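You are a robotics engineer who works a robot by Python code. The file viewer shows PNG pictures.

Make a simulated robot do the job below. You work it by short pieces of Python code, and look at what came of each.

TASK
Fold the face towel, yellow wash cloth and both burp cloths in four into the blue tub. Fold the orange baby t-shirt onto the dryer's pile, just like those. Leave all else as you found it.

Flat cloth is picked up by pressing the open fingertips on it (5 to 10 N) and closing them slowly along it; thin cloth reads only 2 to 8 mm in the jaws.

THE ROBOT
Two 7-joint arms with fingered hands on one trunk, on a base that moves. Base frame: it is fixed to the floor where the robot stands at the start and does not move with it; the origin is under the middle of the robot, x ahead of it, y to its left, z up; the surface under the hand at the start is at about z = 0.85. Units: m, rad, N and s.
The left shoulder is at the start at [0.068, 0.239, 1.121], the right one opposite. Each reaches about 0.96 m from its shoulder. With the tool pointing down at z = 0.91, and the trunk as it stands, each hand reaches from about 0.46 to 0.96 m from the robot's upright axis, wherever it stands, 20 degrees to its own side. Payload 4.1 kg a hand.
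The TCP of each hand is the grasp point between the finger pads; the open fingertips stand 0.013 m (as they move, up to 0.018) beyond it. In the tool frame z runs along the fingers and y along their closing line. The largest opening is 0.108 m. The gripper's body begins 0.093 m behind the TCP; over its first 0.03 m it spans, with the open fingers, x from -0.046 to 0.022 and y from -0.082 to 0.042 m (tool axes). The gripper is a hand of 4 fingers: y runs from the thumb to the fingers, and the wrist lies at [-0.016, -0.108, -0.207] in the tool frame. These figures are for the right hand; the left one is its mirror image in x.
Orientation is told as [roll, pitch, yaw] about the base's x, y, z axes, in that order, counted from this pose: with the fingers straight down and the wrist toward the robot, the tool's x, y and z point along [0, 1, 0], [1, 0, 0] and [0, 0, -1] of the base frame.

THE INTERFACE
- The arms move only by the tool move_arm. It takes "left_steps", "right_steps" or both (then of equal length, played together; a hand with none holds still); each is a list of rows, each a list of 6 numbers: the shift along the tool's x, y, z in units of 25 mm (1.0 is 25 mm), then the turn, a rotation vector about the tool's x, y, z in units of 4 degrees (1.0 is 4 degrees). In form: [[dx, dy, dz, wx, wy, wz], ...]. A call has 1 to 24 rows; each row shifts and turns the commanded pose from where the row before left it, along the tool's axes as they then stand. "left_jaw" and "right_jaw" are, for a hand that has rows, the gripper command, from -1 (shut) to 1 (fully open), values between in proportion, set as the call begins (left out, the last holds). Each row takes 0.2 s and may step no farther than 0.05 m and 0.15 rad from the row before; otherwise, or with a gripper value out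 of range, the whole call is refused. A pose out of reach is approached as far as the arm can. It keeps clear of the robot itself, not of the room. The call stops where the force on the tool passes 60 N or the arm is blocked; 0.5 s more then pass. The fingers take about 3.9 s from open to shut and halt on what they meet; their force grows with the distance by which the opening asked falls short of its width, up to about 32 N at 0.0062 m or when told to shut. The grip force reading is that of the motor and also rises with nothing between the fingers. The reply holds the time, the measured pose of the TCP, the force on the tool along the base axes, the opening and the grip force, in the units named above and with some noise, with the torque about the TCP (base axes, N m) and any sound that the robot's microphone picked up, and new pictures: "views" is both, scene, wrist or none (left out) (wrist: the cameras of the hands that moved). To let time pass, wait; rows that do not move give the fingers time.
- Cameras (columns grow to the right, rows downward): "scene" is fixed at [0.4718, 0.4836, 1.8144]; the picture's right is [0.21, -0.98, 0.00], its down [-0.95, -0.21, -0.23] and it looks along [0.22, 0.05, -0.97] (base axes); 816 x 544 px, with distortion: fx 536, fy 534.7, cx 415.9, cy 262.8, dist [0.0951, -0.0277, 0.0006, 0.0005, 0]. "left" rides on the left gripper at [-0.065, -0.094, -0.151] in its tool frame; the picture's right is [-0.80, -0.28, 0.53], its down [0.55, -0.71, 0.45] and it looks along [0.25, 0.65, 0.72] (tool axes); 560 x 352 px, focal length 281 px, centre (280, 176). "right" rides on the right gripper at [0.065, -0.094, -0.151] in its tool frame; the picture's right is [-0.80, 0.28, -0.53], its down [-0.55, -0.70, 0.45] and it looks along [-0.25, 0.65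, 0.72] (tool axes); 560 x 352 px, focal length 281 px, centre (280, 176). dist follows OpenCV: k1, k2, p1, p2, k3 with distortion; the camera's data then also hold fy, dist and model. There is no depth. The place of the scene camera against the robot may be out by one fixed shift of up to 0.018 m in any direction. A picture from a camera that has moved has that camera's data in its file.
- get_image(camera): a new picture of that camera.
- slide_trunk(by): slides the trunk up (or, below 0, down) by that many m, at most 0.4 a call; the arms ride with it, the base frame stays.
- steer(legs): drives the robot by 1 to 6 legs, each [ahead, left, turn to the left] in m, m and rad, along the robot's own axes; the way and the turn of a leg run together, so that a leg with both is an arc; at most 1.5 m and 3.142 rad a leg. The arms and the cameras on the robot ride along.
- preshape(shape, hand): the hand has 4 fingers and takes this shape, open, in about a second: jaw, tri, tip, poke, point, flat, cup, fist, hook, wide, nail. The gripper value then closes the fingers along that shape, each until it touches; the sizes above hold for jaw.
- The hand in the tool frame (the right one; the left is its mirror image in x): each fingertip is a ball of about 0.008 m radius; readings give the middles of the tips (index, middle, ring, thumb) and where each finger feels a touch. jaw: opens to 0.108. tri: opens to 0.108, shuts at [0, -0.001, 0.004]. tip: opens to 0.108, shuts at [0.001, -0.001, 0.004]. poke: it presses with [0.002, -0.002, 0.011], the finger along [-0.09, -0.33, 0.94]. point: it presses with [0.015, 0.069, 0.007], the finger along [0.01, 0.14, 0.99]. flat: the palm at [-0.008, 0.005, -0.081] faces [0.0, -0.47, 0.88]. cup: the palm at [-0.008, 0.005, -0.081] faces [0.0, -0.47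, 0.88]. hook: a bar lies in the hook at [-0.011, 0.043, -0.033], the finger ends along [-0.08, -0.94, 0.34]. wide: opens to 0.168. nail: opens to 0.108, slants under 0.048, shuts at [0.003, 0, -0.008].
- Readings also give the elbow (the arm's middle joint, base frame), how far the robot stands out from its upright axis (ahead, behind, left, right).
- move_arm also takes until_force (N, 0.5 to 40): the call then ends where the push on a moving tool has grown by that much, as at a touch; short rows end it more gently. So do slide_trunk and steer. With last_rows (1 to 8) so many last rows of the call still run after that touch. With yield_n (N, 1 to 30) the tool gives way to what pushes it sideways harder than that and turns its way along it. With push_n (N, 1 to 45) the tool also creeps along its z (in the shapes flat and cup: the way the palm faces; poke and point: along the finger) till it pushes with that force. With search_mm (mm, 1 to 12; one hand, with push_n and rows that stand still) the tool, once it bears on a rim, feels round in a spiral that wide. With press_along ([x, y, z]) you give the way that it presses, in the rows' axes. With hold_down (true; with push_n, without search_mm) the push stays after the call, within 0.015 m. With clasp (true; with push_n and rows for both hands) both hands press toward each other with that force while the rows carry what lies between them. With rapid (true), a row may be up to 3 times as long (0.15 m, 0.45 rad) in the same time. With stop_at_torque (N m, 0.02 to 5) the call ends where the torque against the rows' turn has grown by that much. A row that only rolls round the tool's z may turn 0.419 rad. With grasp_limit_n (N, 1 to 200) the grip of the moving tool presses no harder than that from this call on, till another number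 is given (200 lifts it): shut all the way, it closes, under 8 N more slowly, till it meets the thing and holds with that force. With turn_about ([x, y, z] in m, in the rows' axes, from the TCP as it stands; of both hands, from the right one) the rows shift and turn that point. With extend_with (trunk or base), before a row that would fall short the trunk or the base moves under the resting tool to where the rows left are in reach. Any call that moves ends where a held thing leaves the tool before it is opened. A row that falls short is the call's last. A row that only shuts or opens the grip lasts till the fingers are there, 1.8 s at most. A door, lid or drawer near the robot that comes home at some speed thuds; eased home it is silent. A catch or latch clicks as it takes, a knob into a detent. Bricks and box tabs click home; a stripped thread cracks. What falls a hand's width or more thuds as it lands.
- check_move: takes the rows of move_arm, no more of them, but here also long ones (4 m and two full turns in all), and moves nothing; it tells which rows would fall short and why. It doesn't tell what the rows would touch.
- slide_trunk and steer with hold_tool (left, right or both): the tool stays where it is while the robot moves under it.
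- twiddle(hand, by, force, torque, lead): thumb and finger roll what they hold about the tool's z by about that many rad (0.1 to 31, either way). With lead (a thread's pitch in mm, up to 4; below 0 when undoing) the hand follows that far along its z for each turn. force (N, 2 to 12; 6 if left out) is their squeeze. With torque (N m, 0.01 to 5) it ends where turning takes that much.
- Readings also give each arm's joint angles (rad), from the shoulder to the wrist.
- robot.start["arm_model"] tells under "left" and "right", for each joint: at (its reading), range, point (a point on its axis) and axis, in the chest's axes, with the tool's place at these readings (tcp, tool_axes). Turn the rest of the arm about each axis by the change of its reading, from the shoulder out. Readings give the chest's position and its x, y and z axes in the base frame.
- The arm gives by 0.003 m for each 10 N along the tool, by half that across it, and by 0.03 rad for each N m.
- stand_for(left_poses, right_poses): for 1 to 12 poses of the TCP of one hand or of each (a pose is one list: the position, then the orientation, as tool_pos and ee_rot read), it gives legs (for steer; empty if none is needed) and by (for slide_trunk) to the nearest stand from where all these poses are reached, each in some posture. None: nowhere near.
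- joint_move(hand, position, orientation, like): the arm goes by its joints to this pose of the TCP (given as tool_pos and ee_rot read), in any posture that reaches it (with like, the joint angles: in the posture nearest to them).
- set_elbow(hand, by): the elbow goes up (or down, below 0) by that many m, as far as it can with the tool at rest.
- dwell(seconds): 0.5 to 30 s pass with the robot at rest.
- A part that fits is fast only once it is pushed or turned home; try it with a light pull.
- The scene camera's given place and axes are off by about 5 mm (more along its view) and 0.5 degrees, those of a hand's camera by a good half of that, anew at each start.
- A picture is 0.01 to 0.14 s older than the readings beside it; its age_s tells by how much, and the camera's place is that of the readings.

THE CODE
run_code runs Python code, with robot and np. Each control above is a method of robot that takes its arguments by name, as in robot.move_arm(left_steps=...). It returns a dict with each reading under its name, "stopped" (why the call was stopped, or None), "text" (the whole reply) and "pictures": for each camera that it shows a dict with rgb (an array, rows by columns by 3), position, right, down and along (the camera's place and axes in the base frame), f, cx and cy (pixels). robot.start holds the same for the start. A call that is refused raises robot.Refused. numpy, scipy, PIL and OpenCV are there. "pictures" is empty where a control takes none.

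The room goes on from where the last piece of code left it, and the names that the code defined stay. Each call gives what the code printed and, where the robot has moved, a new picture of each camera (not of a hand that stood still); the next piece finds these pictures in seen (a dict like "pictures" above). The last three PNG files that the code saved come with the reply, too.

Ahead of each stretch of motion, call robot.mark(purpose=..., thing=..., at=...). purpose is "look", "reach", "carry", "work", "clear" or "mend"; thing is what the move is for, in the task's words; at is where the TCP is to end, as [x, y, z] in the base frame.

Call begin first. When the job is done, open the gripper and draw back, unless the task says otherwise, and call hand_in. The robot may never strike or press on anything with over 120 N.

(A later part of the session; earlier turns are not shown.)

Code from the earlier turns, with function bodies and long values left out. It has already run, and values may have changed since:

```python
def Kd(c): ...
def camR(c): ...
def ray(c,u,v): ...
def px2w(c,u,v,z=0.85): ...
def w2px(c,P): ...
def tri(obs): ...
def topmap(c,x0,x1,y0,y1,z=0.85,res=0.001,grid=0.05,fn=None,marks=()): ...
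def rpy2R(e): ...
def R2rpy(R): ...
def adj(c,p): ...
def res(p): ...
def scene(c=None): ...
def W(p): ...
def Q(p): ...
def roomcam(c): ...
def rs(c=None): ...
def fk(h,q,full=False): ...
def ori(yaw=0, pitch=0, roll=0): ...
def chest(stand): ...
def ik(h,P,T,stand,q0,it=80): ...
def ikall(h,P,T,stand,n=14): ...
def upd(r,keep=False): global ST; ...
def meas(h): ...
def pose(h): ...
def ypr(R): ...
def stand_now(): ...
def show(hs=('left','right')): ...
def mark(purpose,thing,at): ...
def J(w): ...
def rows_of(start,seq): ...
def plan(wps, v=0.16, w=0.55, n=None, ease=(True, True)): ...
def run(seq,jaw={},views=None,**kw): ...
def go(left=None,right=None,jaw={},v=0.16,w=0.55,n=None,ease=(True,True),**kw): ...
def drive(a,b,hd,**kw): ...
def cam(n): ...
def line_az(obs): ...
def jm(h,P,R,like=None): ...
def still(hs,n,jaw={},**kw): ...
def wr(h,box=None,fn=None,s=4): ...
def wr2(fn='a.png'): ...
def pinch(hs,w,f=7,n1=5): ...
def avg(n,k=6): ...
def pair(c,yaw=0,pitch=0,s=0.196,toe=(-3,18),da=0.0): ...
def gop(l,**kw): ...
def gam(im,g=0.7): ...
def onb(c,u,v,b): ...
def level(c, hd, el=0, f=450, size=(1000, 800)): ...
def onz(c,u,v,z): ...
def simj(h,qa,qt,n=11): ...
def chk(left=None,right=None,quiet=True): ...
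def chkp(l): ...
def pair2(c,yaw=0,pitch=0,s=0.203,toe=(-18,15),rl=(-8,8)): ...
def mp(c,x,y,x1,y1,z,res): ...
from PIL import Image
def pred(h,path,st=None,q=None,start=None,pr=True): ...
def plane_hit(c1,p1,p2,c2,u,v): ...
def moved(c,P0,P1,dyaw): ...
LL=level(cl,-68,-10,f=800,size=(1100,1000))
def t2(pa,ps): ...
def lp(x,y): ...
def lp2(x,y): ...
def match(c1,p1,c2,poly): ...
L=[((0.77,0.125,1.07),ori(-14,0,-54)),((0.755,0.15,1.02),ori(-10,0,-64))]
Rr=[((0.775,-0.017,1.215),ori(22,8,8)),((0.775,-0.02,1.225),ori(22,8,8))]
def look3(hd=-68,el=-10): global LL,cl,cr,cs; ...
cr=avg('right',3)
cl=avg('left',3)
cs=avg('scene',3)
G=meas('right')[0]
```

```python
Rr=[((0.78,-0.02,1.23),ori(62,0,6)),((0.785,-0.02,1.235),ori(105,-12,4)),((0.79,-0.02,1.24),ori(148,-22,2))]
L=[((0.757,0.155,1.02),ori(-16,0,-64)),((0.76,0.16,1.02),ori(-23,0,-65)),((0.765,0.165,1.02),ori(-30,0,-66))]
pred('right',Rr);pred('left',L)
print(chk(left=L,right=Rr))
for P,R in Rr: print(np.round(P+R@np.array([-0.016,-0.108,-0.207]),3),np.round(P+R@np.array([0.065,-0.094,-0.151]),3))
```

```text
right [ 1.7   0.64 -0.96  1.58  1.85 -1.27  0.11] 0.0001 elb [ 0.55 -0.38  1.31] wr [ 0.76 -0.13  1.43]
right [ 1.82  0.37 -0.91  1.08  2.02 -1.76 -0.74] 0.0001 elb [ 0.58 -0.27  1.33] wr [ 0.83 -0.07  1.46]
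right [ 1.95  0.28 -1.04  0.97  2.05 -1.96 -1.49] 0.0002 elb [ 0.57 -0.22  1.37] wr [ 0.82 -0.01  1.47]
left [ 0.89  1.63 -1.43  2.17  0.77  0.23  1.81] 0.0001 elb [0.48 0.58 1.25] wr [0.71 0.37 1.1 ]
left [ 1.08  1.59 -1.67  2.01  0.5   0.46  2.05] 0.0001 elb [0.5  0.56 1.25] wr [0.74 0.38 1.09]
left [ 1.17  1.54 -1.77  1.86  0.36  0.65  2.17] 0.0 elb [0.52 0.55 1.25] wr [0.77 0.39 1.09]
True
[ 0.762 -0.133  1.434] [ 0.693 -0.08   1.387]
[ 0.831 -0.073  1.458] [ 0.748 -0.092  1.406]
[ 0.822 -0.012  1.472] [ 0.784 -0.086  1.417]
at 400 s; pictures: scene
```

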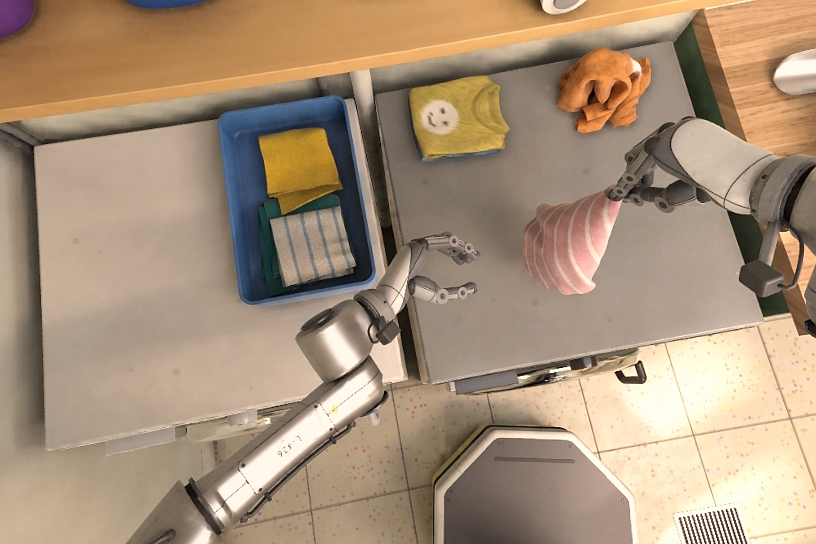

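```python
mark('mend','pink burp cloth',(0.775,-0.02,1.235))
r=upd(robot.set_elbow(hand='left',by=-0.17));show(['left'])
Rr=[((0.775,-0.02,1.23),ori(62,0,6)),((0.775,-0.02,1.235),ori(105,-12,4)),((0.775,-0.02,1.235),ori(146,-24,2))]
L=[((0.755,0.153,1.02),ori(-15,0,-64)),((0.755,0.156,1.02),ori(-20,0,-65)),((0.755,0.16,1.02),ori(-26,0,-66))]
pred('left',L)
if chk(left=L,right=Rr):
    r=go(left=L,right=Rr,v=0.1,w=0.6);show()
    look3(-75)
```

```text
t 401.3 stop None stand [  0.166   0.022 -12.086   1.2  ]
  left [0.7551 0.1498 1.02  ] [-10.1  -0.1 -63.9] w 0.0316 g 0.1 F [1.  1.5 0.5] elb [0.41 0.56 1.03] q [ 0.07  1.11 -0.09  2.27  1.4  -0.65  1.08]
left [ 0.11  1.12 -0.09  2.22  1.6  -0.69  0.9 ] 0.0001 elb [0.42 0.56 1.04] wr [0.7  0.37 1.1 ]
left [ 0.15  1.1  -0.06  2.14  1.78 -0.78  0.73] 0.0 elb [0.43 0.56 1.03] wr [0.72 0.38 1.09]
left [ 0.2   1.06 -0.04  2.04  1.94 -0.91  0.58] 0.0 elb [0.45 0.55 1.02] wr [0.74 0.38 1.09]
t 405.9 stop None stand [  0.166   0.022 -12.086   1.2  ]
  left [0.7553 0.1601 1.0201] [-25.8  -0.2 -66.1] w 0.0316 g 0.0 F [2.6 2.9 1.1] elb [0.44 0.54 1.03] q [ 0.2   1.07 -0.03  2.04  1.94 -0.91  0.57]
  right [ 0.7757 -0.0197  1.2352] [146.  -23.6   2.2] w 0.0 g 32.5 F [-1.1 -0.4 -1.6] elb [ 0.56 -0.24  1.39] q [ 1.99  0.35 -1.15  1.11  2.14 -1.85 -1.42]
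at 406 s; pictures: scene, right, left, l.png, r.png, s.png
```

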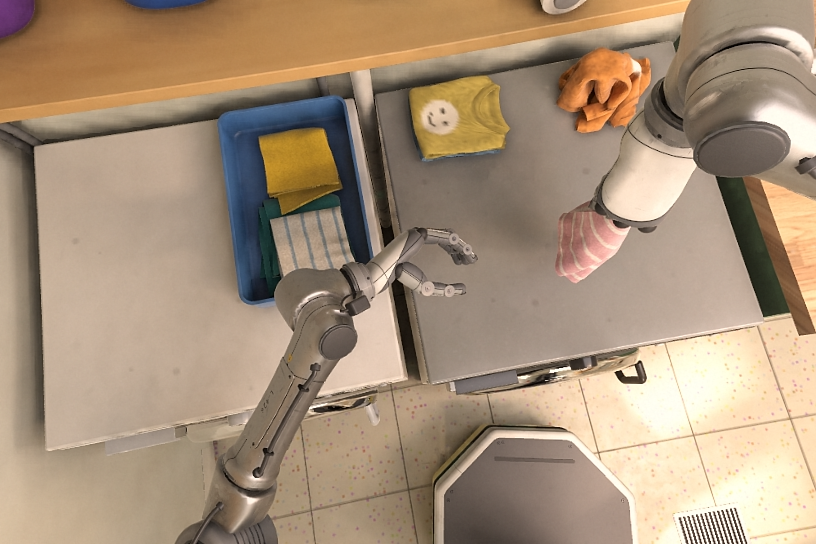

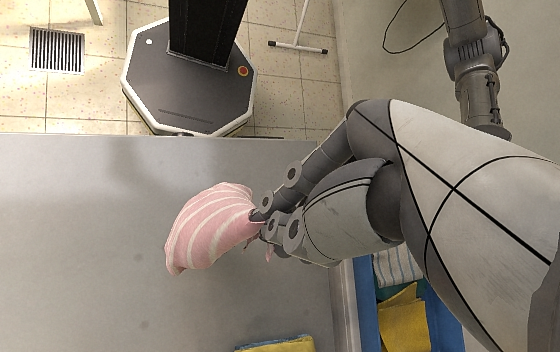

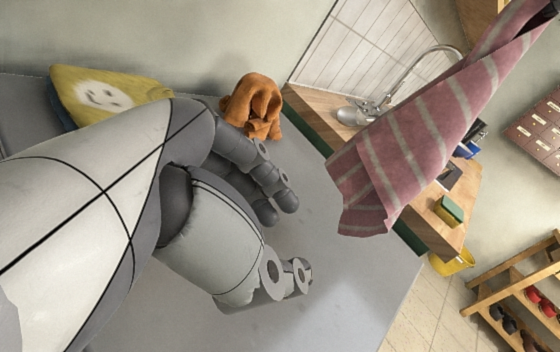

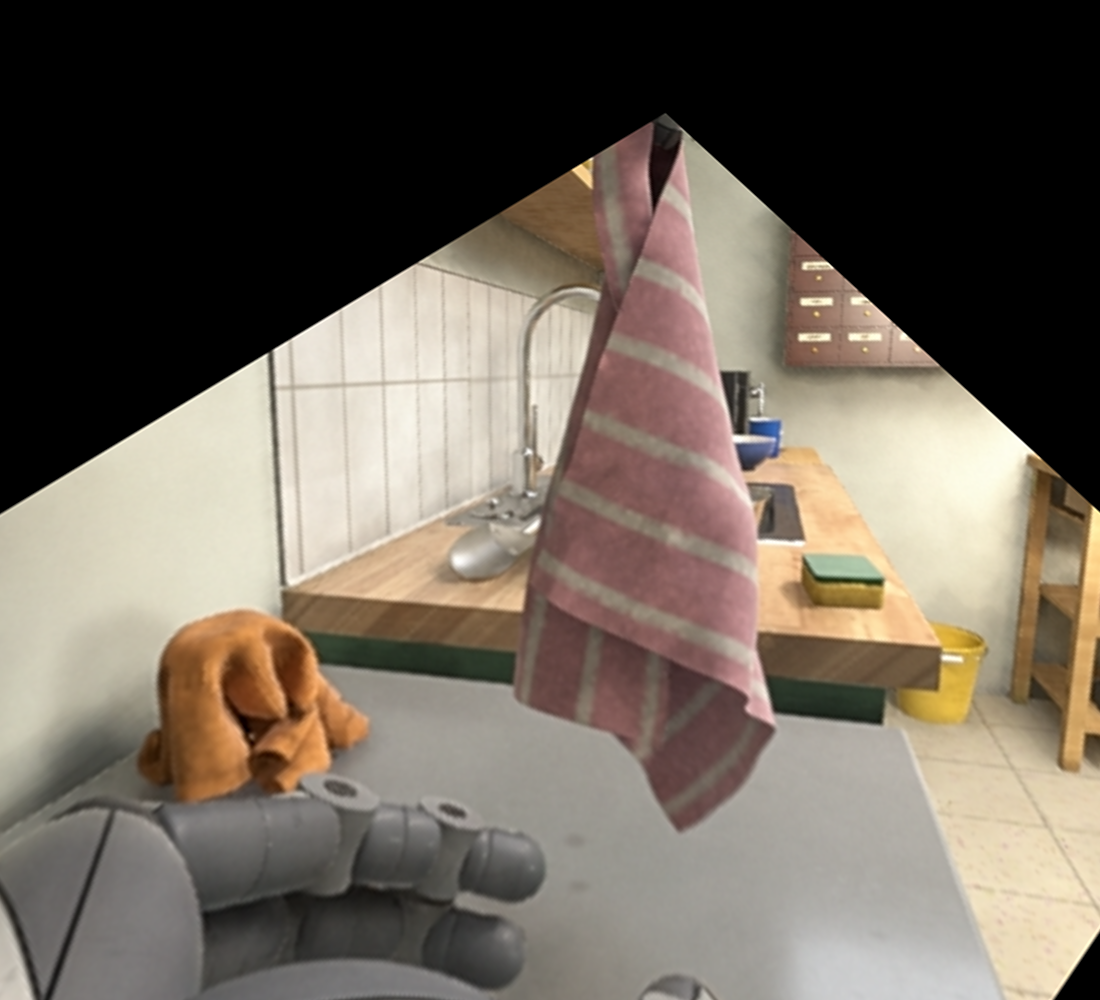

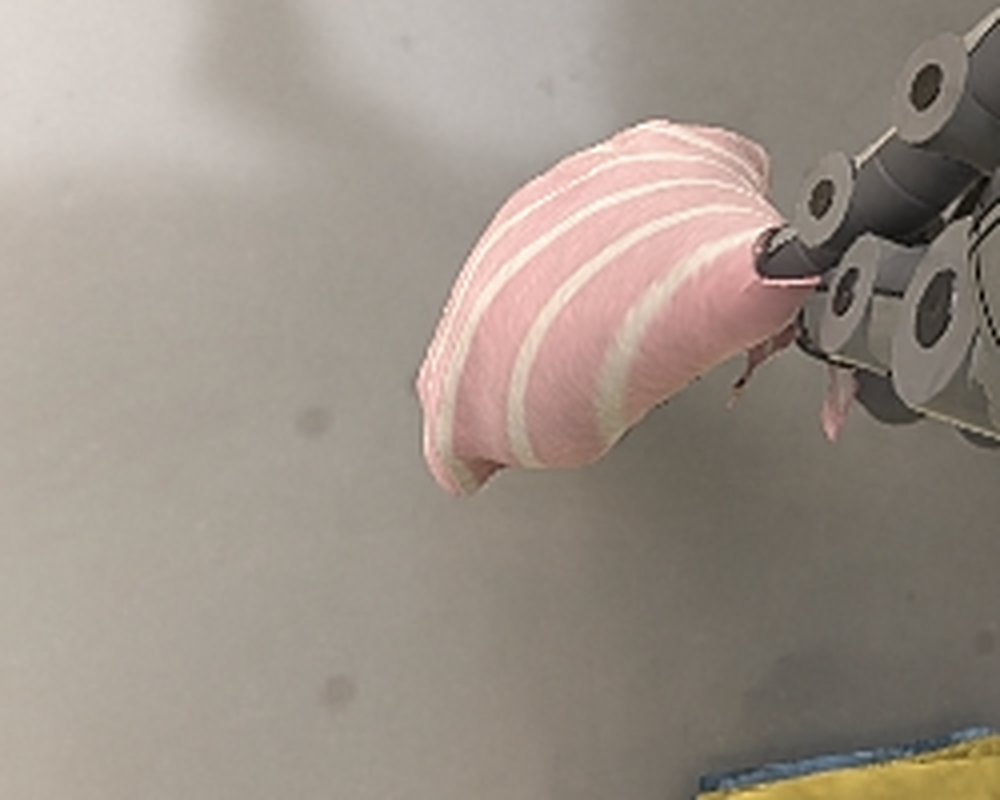

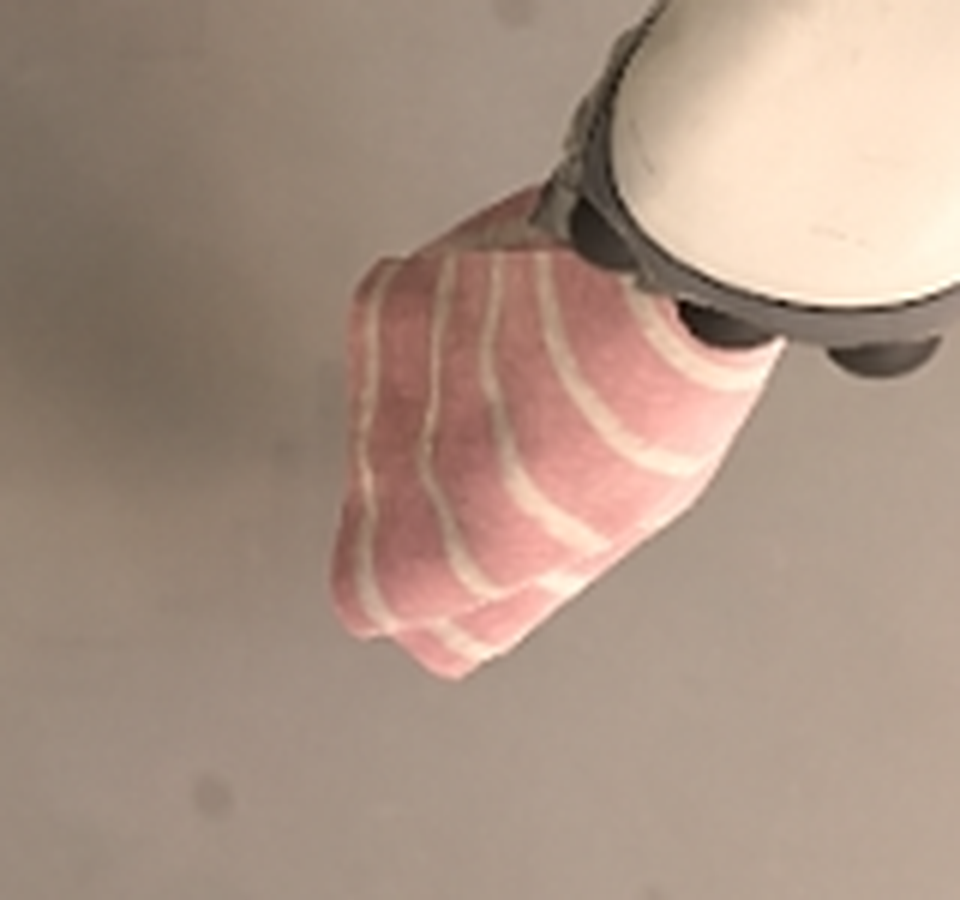

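```python
cl=avg('left',4);cr=avg('right',4);cs=avg('scene',4)
LL=level(cl,-72,-18,f=1500,size=(900,900));Image.fromarray(LL['rgb']).save('l.png')
Image.fromarray(cr['rgb']).crop((150,170,300,290)).resize((1200,960),Image.LANCZOS).save('r.png')
Image.fromarray(cs['rgb']).crop((540,190,640,290)).resize((1000,1000),Image.LANCZOS).save('s.png')
```

```text
at 406 s; pictures: l.png, r.png, s.png
```

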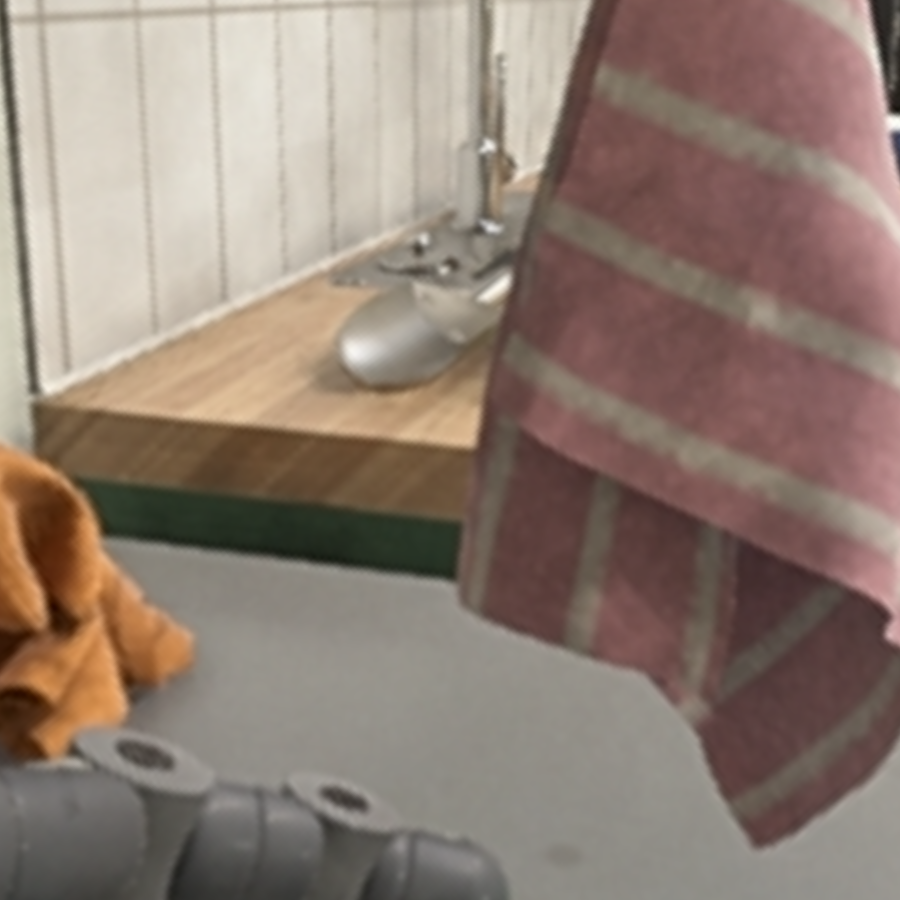

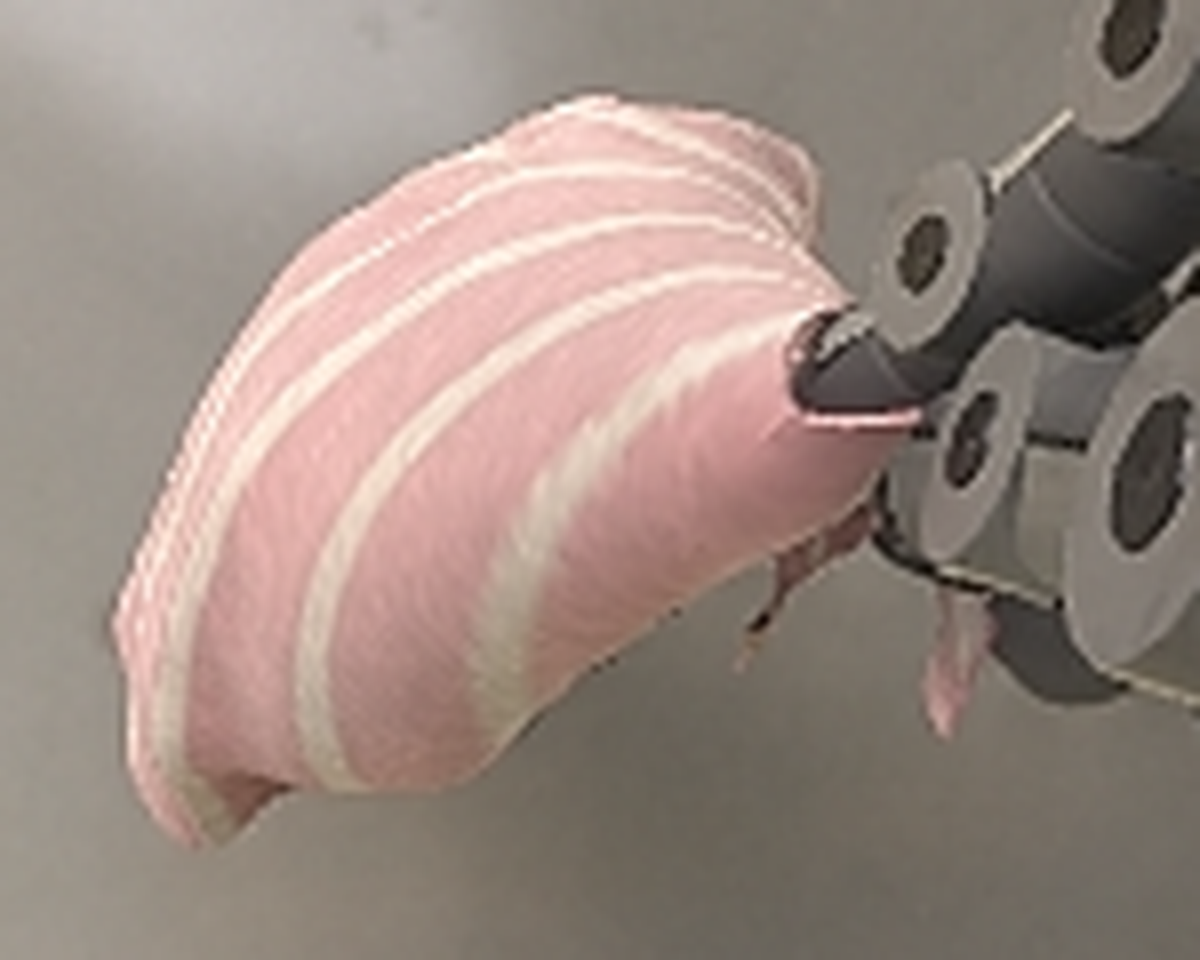

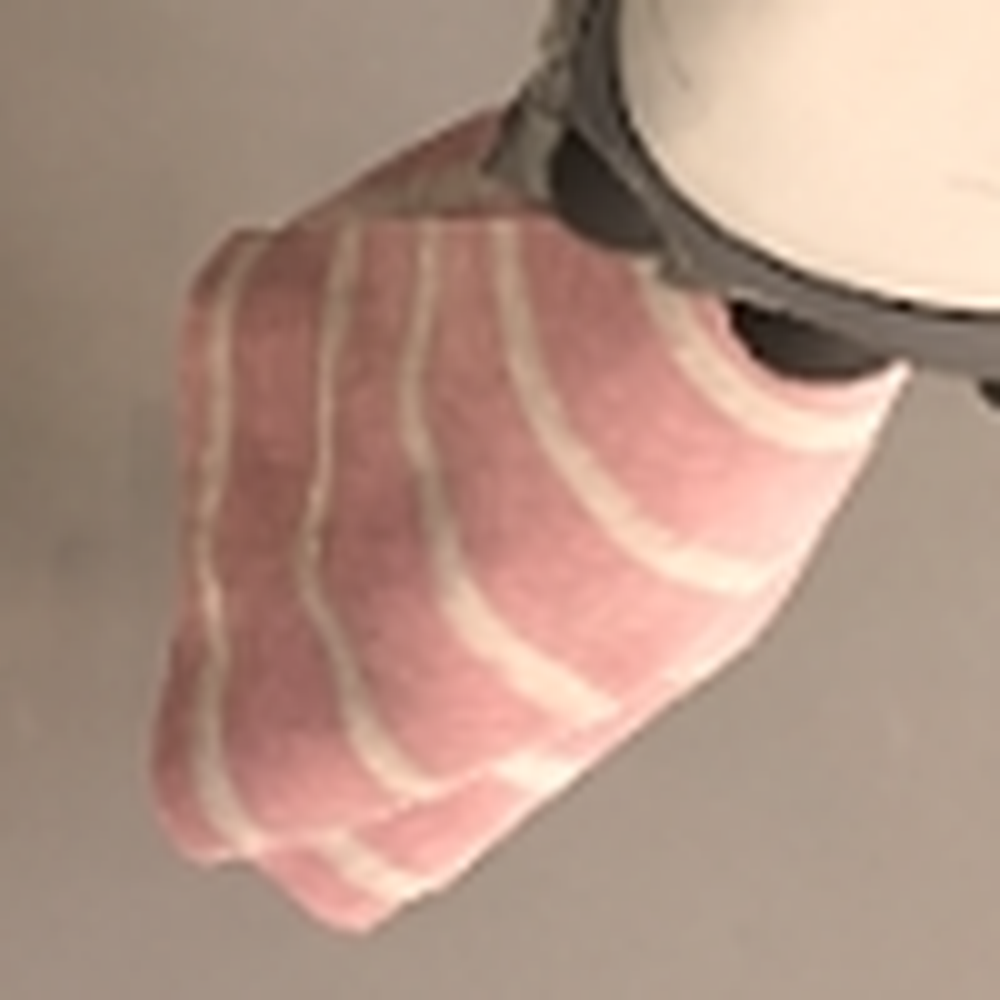

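```python
rp=lambda x,y:(150+x/8,170+y/8);sp=lambda x,y:(540+x/10,190+y/10)
G=meas('right')[0]
for n,o in (('A',[(LL,490,400),(cr,*rp(738,670))]),('A s',[(LL,490,400),(cs,*sp(235,232))]),('A2',[(cr,*rp(738,670)),(cs,*sp(235,232))]),('B',[(LL,462,600),(cr,*rp(738,670))]),('B',[(LL,462,600),(cr,*rp(290,790))]),('B',[(LL,462,600),(cr,*rp(200,845))]),('low',[(LL,760,848),(cs,*sp(355,932))])):
    P,e=tri(o);print(n,np.round(P,4),np.round(e,4),np.linalg.norm(P-G))
stp=[(250,245),(222,330),(215,450),(205,560),(215,660),(210,760),(245,845)]
for p in ((515,352),(560,385),(620,420),(700,455),(800,497),(890,535)): print(match(LL,p,cs,[sp(*q) for q in stp]))
```

```text
A [ 0.8109 -0.0031  1.0496] [0.0011 0.0011] 0.1896763455265711
A s [ 0.8099 -0.002   1.0498] [0.0005 0.0005] 0.18933773911231094
A2 [ 0.8116 -0.0026  1.0476] [0.0006 0.0006] 0.19173387338379685
B [0.8156 0.0063 1.0052] [0.0024 0.0024] 0.23488006828051905
B [ 0.8352 -0.0684  0.9706] [0.0015 0.0015] 0.27555997962094253
B [ 0.842  -0.0843  0.9634] [0.0003 0.0003] 0.2871731615574423
low [ 0.7338 -0.0349  0.927 ] [0.0135 0.0135] 0.31138077441750606
(array([0.803 , 0.0015, 1.062 ]), 0.0001, array([565., 216.]))
(array([0.7916, 0.0067, 1.057 ]), 0.0, array([562., 225.]))
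(array([0.7782, 0.0093, 1.0514]), 0.0, array([562., 235.]))
(array([0.7608, 0.0137, 1.0469]), 0.0001, array([561., 247.]))
(array([0.7404, 0.0162, 1.0411]), 0.0, array([561., 262.]))
(array([0.7228, 0.0143, 1.0345]), 0.0, array([564., 274.]))
at 406 s; pictures: none, as the robot has not moved
```

```python
Rg=ori(-36,0,-78);Pp=np.array([0.845,0.055,1.012])
path=[((0.81,0.11,1.018),ori(-32,0,-73)),(Pp,Rg)]
pred('left',path+[((0.812,-0.025,1.008),Rg)])
print(Pp+Rg@np.array([0.016,-0.108,-0.207]))
if chk(left=path):
    mark('mend','pink burp cloth',(0.812,-0.025,1.008))
    r=go(left=path,v=0.13);show(['left'])
cl2=avg('left',4)
LL2=level(cl2,-98,-22,f=1100,size=(900,900));Image.fromarray(LL2['rgb']).save('l.png')
```

```text
left [ 0.44  0.89 -0.16  1.76  2.02 -1.04  0.47] 0.0 elb [0.52 0.48 1.  ] wr [0.83 0.34 1.06]
left [ 0.59  0.75 -0.23  1.54  2.04 -1.11  0.4 ] 0.0 elb [0.57 0.42 0.99] wr [0.88 0.29 1.04]
left [ 0.6   0.68 -0.34  1.7   1.9  -0.94  0.54] 0.0 elb [0.57 0.4  0.97] wr [0.85 0.21 1.04]
[0.8786 0.285  1.0394]
t 408.4 stop None stand [  0.166   0.022 -12.086   1.2  ]
  left [0.8446 0.0538 1.0131] [-36.1   0.1 -78. ] w 0.0316 g 0.0 F [2.2 4.  1.2] elb [0.56 0.42 0.99] q [ 0.59  0.75 -0.21  1.55  2.04 -1.12  0.4 ]
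at 408 s; pictures: scene, left, l.png
```

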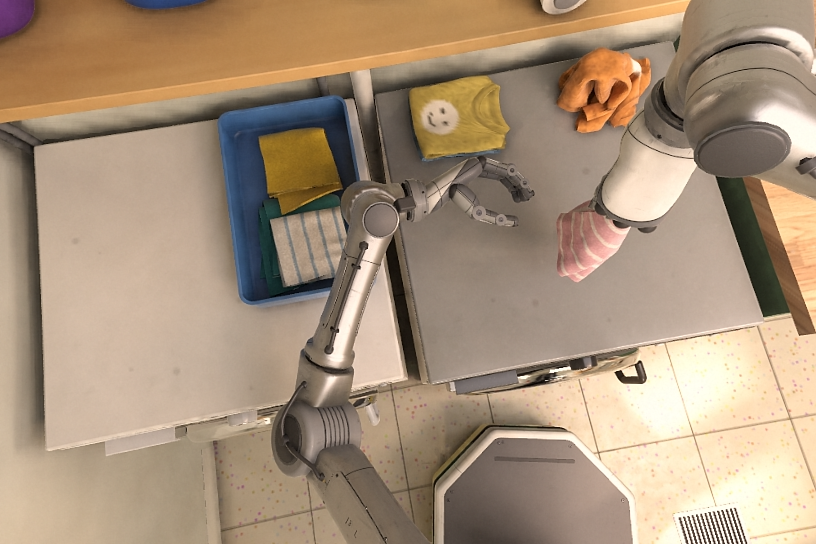

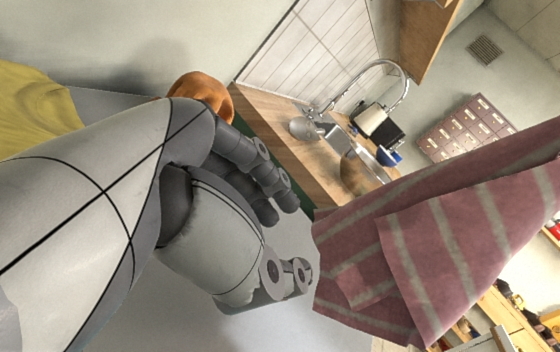

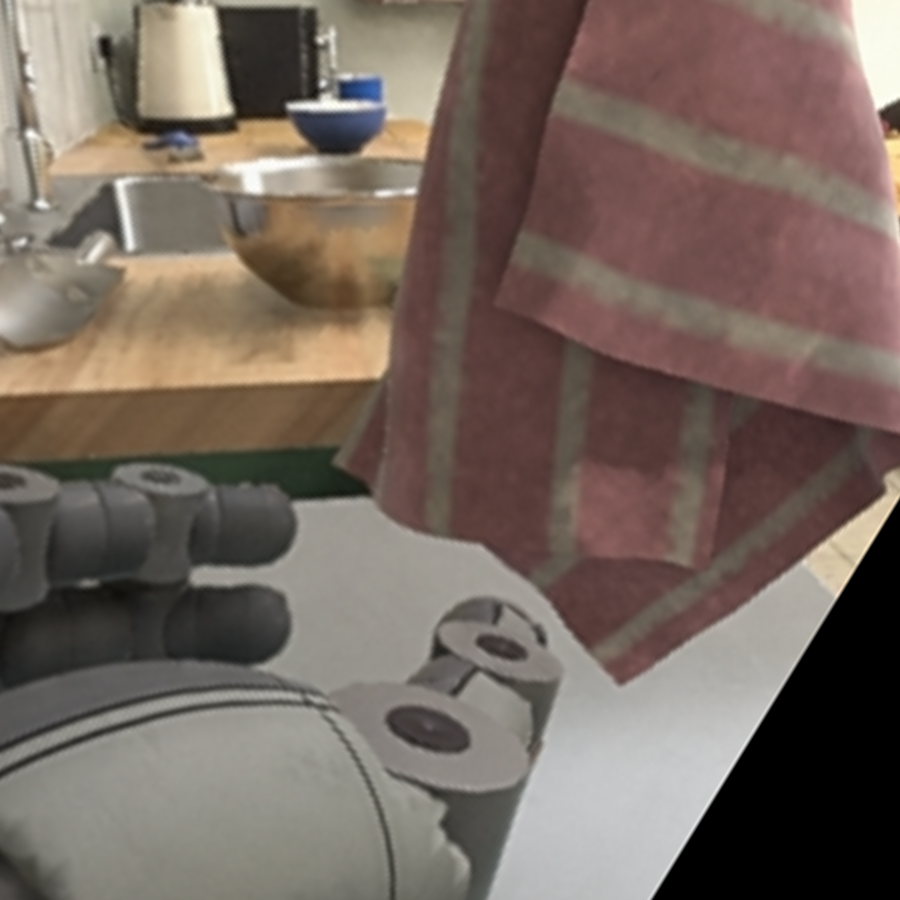

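```python
for n,o in (('A',[(LL,490,400),(LL2,497,303)]),('B',[(LL,703,722),(LL2,710,568)]),('Bs1',[(LL,692,712),(LL2,682,565)]),('s2',[(LL,578,648),(LL2,562,555)]),('s3',[(LL,475,608),(LL2,438,535)]),('low',[(LL,760,848),(LL2,620,685)])):
    P,e=tri(o);print(n,np.round(P,4),np.round(e,4),np.linalg.norm(P-G))
for p in ((725,660),(732,600),(737,550)): print(match(LL,p,LL2,[(710,568),(722,480),(728,395)]))
```

```text
A [0.8081 0.0026 1.0515] [0.0003 0.0003] 0.18788464344039413
B [0.7578 0.0056 0.986 ] [0.0024 0.0024] 0.25112698650331994
Bs1 [ 0.7615 -0.0026  0.9832] [0.002 0.002] 0.2529583231767078
s2 [ 0.7897 -0.0077  0.9889] [0.0012 0.0012] 0.24693944631918957
s3 [ 0.8178 -0.0182  0.9909] [0.0011 0.0011] 0.24793989599388347
low [ 0.7506 -0.076   0.9024] [0.0004 0.0004] 0.338424476090726
(array([ 0.755 , -0.0013,  0.9954]), 0.0001, array([715., 529.]))
(array([ 0.7543, -0.0019,  1.0095]), 0.0001, array([723., 471.]))
(array([ 0.7541, -0.0033,  1.0209]), 0.0001, array([726., 421.]))
at 408 s; pictures: none, as the robot has not moved
```

```python
L=[((0.835,0.032,1.068),ori(-68,0,-74))];Rr=[((0.76,-0.02,1.235),ori(168,-24,2))]
pred('left',L+[((0.77,0.008,1.068),ori(-68,0,-74))]);pred('right',Rr)
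print(L[0][0]+L[0][1]@np.array([0.016,-0.108,-0.207]),L[0][0]+L[0][1]@np.array([-0.065,-0.094,-0.151]))
if chk(left=L,right=Rr):
    mark('mend','pink burp cloth',(0.77,0.008,1.068))
    r=go(left=L,right=Rr,jaw={'left':0.02},v=0.1,w=0.45);show()
    cl3=avg('left',4);cr3=avg('right',3);cs3=avg('scene',3)
    LL3=level(cl3,-132,-22,f=1000,size=(900,900));Image.fromarray(LL3['rgb']).save('l.png')
    Image.fromarray(cr3['rgb']).crop((150,170,350,330)).resize((1200,960),Image.LANCZOS).save('r.png')
    Image.fromarray(cs3['rgb']).crop((520,170,640,290)).resize((960,960),Image.LANCZOS).save('s.png')
```

```text
left [ 1.01  0.61 -0.3   1.02  2.17 -1.74  0.15] 0.0002 elb [0.66 0.32 1.08] wr [0.98 0.21 1.11]
left [ 0.85  0.65 -0.31  1.41  2.2  -1.56  0.31] 0.0 elb [0.63 0.35 1.03] wr [0.92 0.18 1.11]
right [ 1.96  0.38 -1.11  1.22  2.13 -1.92 -1.7 ] 0.0002 elb [ 0.56 -0.25  1.38] wr [ 0.78 -0.    1.47]
[0.9831 0.2083 1.1097] [0.9178 0.1668 1.1721]
t 410.5 stop None stand [  0.166   0.022 -12.086   1.2  ]
  left [0.8358 0.0325 1.0679] [-68.3  -0.  -74. ] w 0.0191 g 0.0 F [ 3.6  3.6 -2.5] elb [0.65 0.31 1.08] q [ 1.01  0.61 -0.29  1.03  2.17 -1.75  0.15]
  right [ 0.7604 -0.0204  1.2351] [168.1 -24.2   2.1] w 0.0 g 31.8 F [-1.3 -0.8  0.6] elb [ 0.55 -0.25  1.41] q [ 2.04  0.39 -1.24  1.22  2.22 -1.84 -1.75]
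at 412 s; pictures: scene, right, left, l.png, r.png, s.png
```

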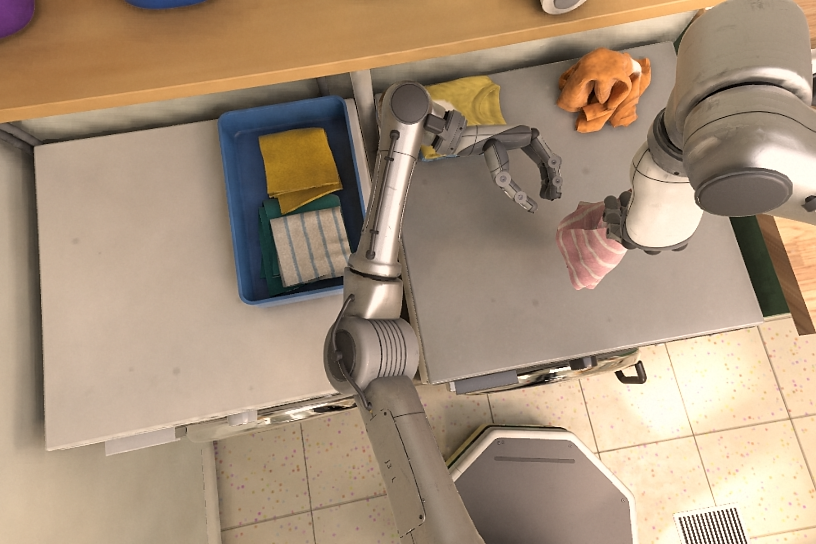

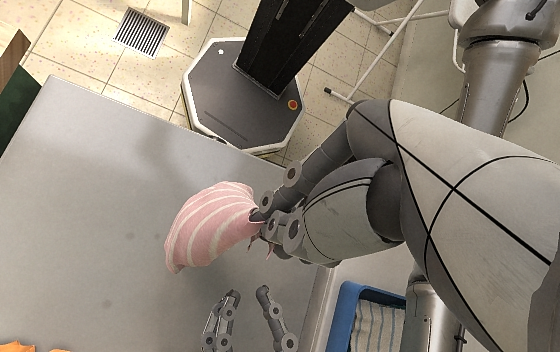

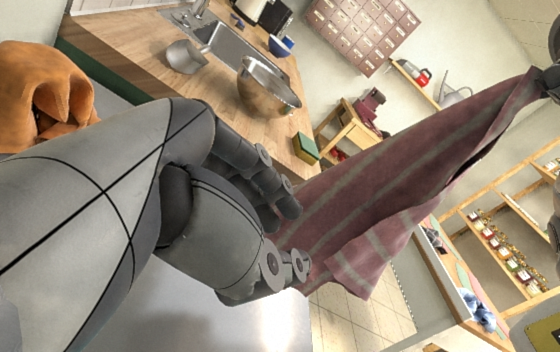

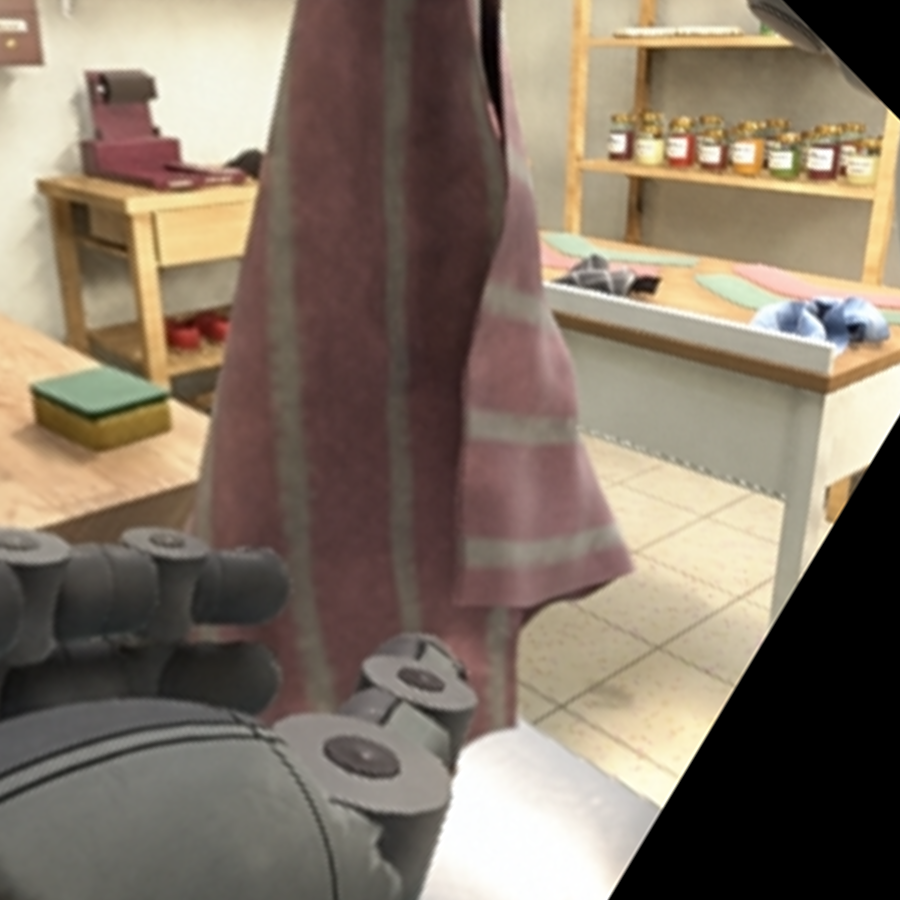

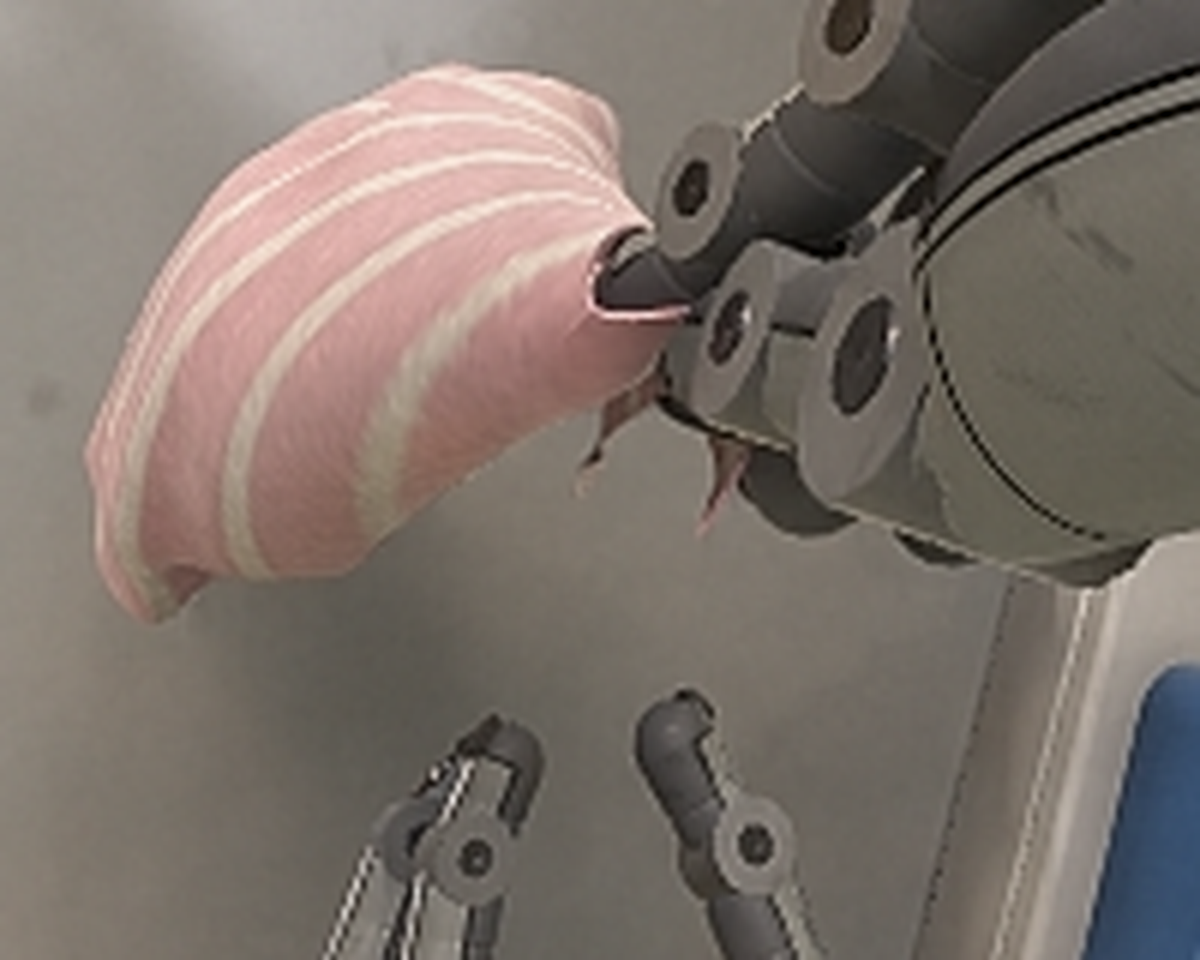

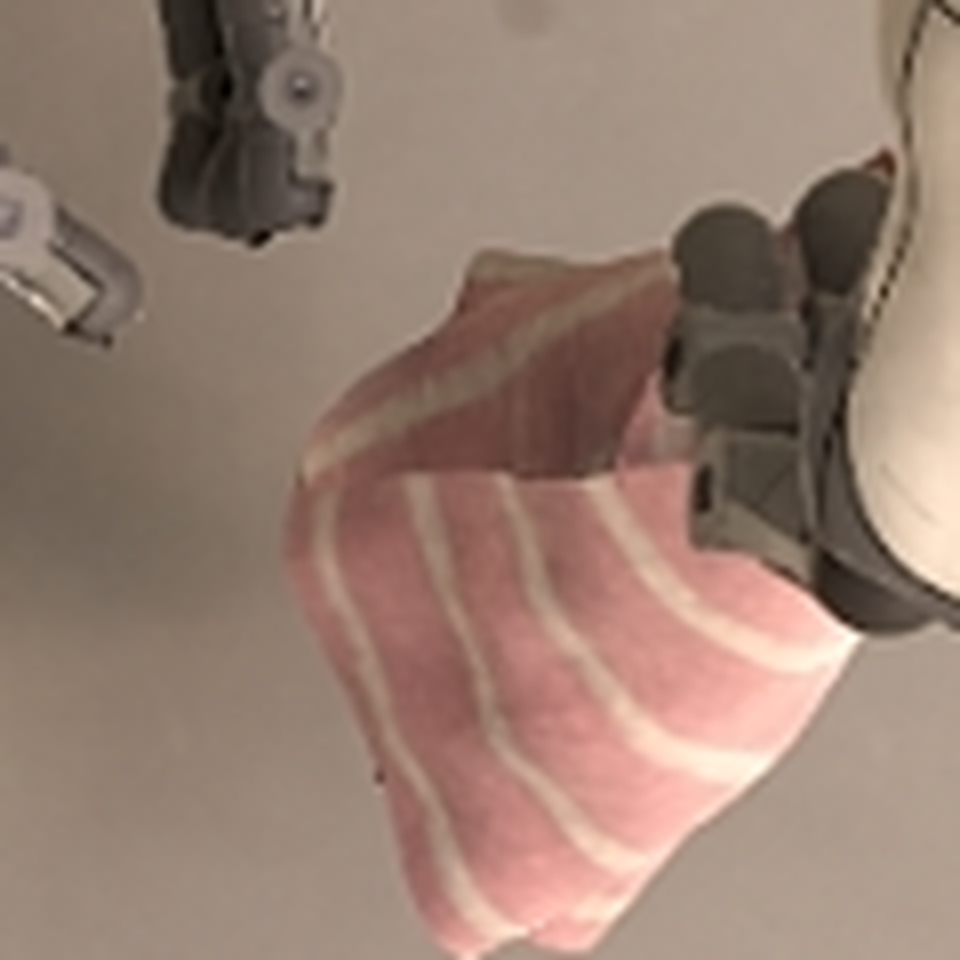

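```python
rp=lambda x,y:(150+x/6,170+y/6);sp=lambda x,y:(520+x/8,170+y/8)
print(tri([(LL3,455,603),(cr3,*rp(578,495))]),tri([(LL3,455,603),(cs3,*sp(305,487))]))
stp=[(330,490),(320,540),(345,620),(375,690),(410,780)]
for p in ((470,552),(500,553),(550,550),(590,543)): print('A stripe',match(LL3,p,cs3,[sp(*q) for q in stp]))
stp=[(305,472),(400,415),(500,360),(600,300),(670,265)]
for p in ((410,620),(402,540),(398,440),(395,300)): print('behind',match(LL3,p,cs3,[sp(*q) for q in stp]))
```

```text
(array([0.7841, 0.015 , 1.0506]), [0.002978995202780739, 0.0029789952027809916]) (array([0.7831, 0.0151, 1.0519]), [0.0023926654416089746, 0.0023926654416088875])
A stripe (array([0.7749, 0.0144, 1.061 ]), 0.0, array([560., 236.]))
A stripe (array([0.764 , 0.0137, 1.0566]), 0.0, array([562., 243.]))
A stripe (array([0.7374, 0.0064, 1.0452]), 0.0, array([569., 262.]))
A stripe (array([0.7268, 0.0082, 1.0458]), 0.0028, array([571., 268.]))
behind (array([0.7893, 0.0091, 1.0459]), 0.0001, array([559., 229.]))
behind (array([0.7884, 0.0055, 1.0655]), 0.0001, array([565., 225.]))
behind (array([0.7866, 0.0029, 1.0892]), 0.0001, array([572., 221.]))
behind (array([ 0.7837, -0.0007,  1.1204]), 0.0001, array([582., 215.]))
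at 412 s; pictures: none, as the robot has not moved
```

```python
for P,y,p,ro in (((0.745,-0.02,1.21),135,8,8),((0.745,-0.02,1.20),145,5,8),((0.735,-0.02,1.20),150,8,8),((0.745,-0.02,1.21),150,-5,8)):
    R=ori(y,p,ro);print(P,y,p,np.round(np.array(P)+R@np.array([-0.016,-0.108,-0.207]),3));pred('right',[(P,R)]);print(chk(right=[(P,R)]))
```

```text
(0.745, -0.02, 1.21) 135 8 [ 0.872 -0.084  1.396]
right [ 1.9   0.33 -1.2   0.81  2.6  -1.92 -1.34] 0.0001 elb [ 0.57 -0.24  1.35] wr [ 0.87 -0.08  1.4 ]
True
(0.745, -0.02, 1.2) 145 5 [ 0.873 -0.055  1.393]
right [ 2.03  0.24 -1.53  0.69  2.8  -1.96 -1.63] 0.0121 elb [ 0.56 -0.19  1.38] wr [ 0.87 -0.06  1.39]
True
(0.735, -0.02, 1.2) 150 8 [ 0.874 -0.049  1.386]
right [ 2.02  0.23 -1.52  0.67  2.81 -1.96 -1.68] 0.0385 elb [ 0.57 -0.19  1.37] wr [ 0.87 -0.05  1.39]
right hand would fall short: row 1 (row 1: joint 5, 6 at its end (1 is at the shoulder); short by 0.007 m and 0.105 rad; the last pose is in reach with the trunk moved by 0.05 m; with extend_with the robot looks for a place from which the rows are in reach)
right fingertips at the last pose, as now bent (base frame): [[0.676, 0.254, 1.197], [0.69, 0.275, 1.197], [0.687, 0.294, 1.196], [0.682, 0.263, 1.2]]
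False
(0.745, -0.02, 1.21) 150 -5 [ 0.845 -0.026  1.421]
right [ 2.01  0.29 -1.34  0.88  2.52 -1.96 -1.57] 0.0005 elb [ 0.56 -0.21  1.38] wr [ 0.85 -0.03  1.42]
True
at 415 s; pictures: scene
```

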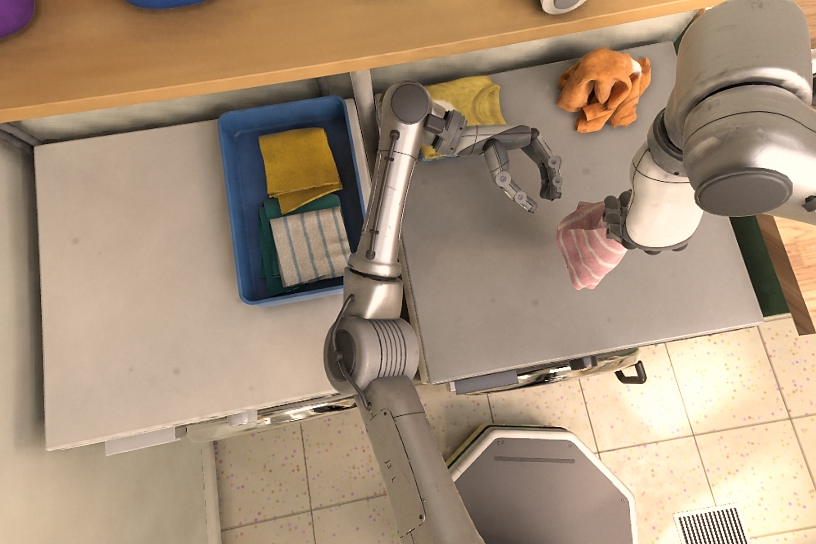

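```python
Rr=[((0.735,-0.02,1.21),ori(137,8,8))];L=[((0.80,0.048,1.04),ori(-66,0,-74))]
if chk(left=L,right=Rr):
    r=go(left=L,right=Rr,v=0.1,w=0.45);r=upd(robot.dwell(seconds=0.6));show()
    cl3=avg('left',4);cr3=avg('right',3);cs3=avg('scene',3)
    LL3=level(cl3,-132,-22,f=1000,size=(900,900));Image.fromarray(LL3['rgb']).save('l.png')
    Image.fromarray(cr3['rgb']).crop((150,190,350,350)).resize((1200,960),Image.LANCZOS).save('r.png')
    Image.fromarray(cs3['rgb']).crop((500,190,620,310)).resize((960,960),Image.LANCZOS).save('s.png')
```

```text
t 422.6 stop None stand [  0.166   0.022 -12.086   1.2  ]
  left [0.7995 0.048  1.0396] [-65.8   0.1 -73.9] w 0.0191 g 0.1 F [ 3.3  2.2 -0.2] elb [0.62 0.36 1.04] q [ 0.83  0.67 -0.27  1.28  2.18 -1.64  0.21]
  right [ 0.734  -0.0201  1.2103] [137.    7.9   7.8] w 0.0 g 31.4 F [-0.7  0.7  0.3] elb [ 0.57 -0.26  1.35] q [ 1.9   0.36 -1.19  0.91  2.61 -1.89 -1.33]
at 423 s; pictures: scene, right, left, l.png, r.png, s.png
```

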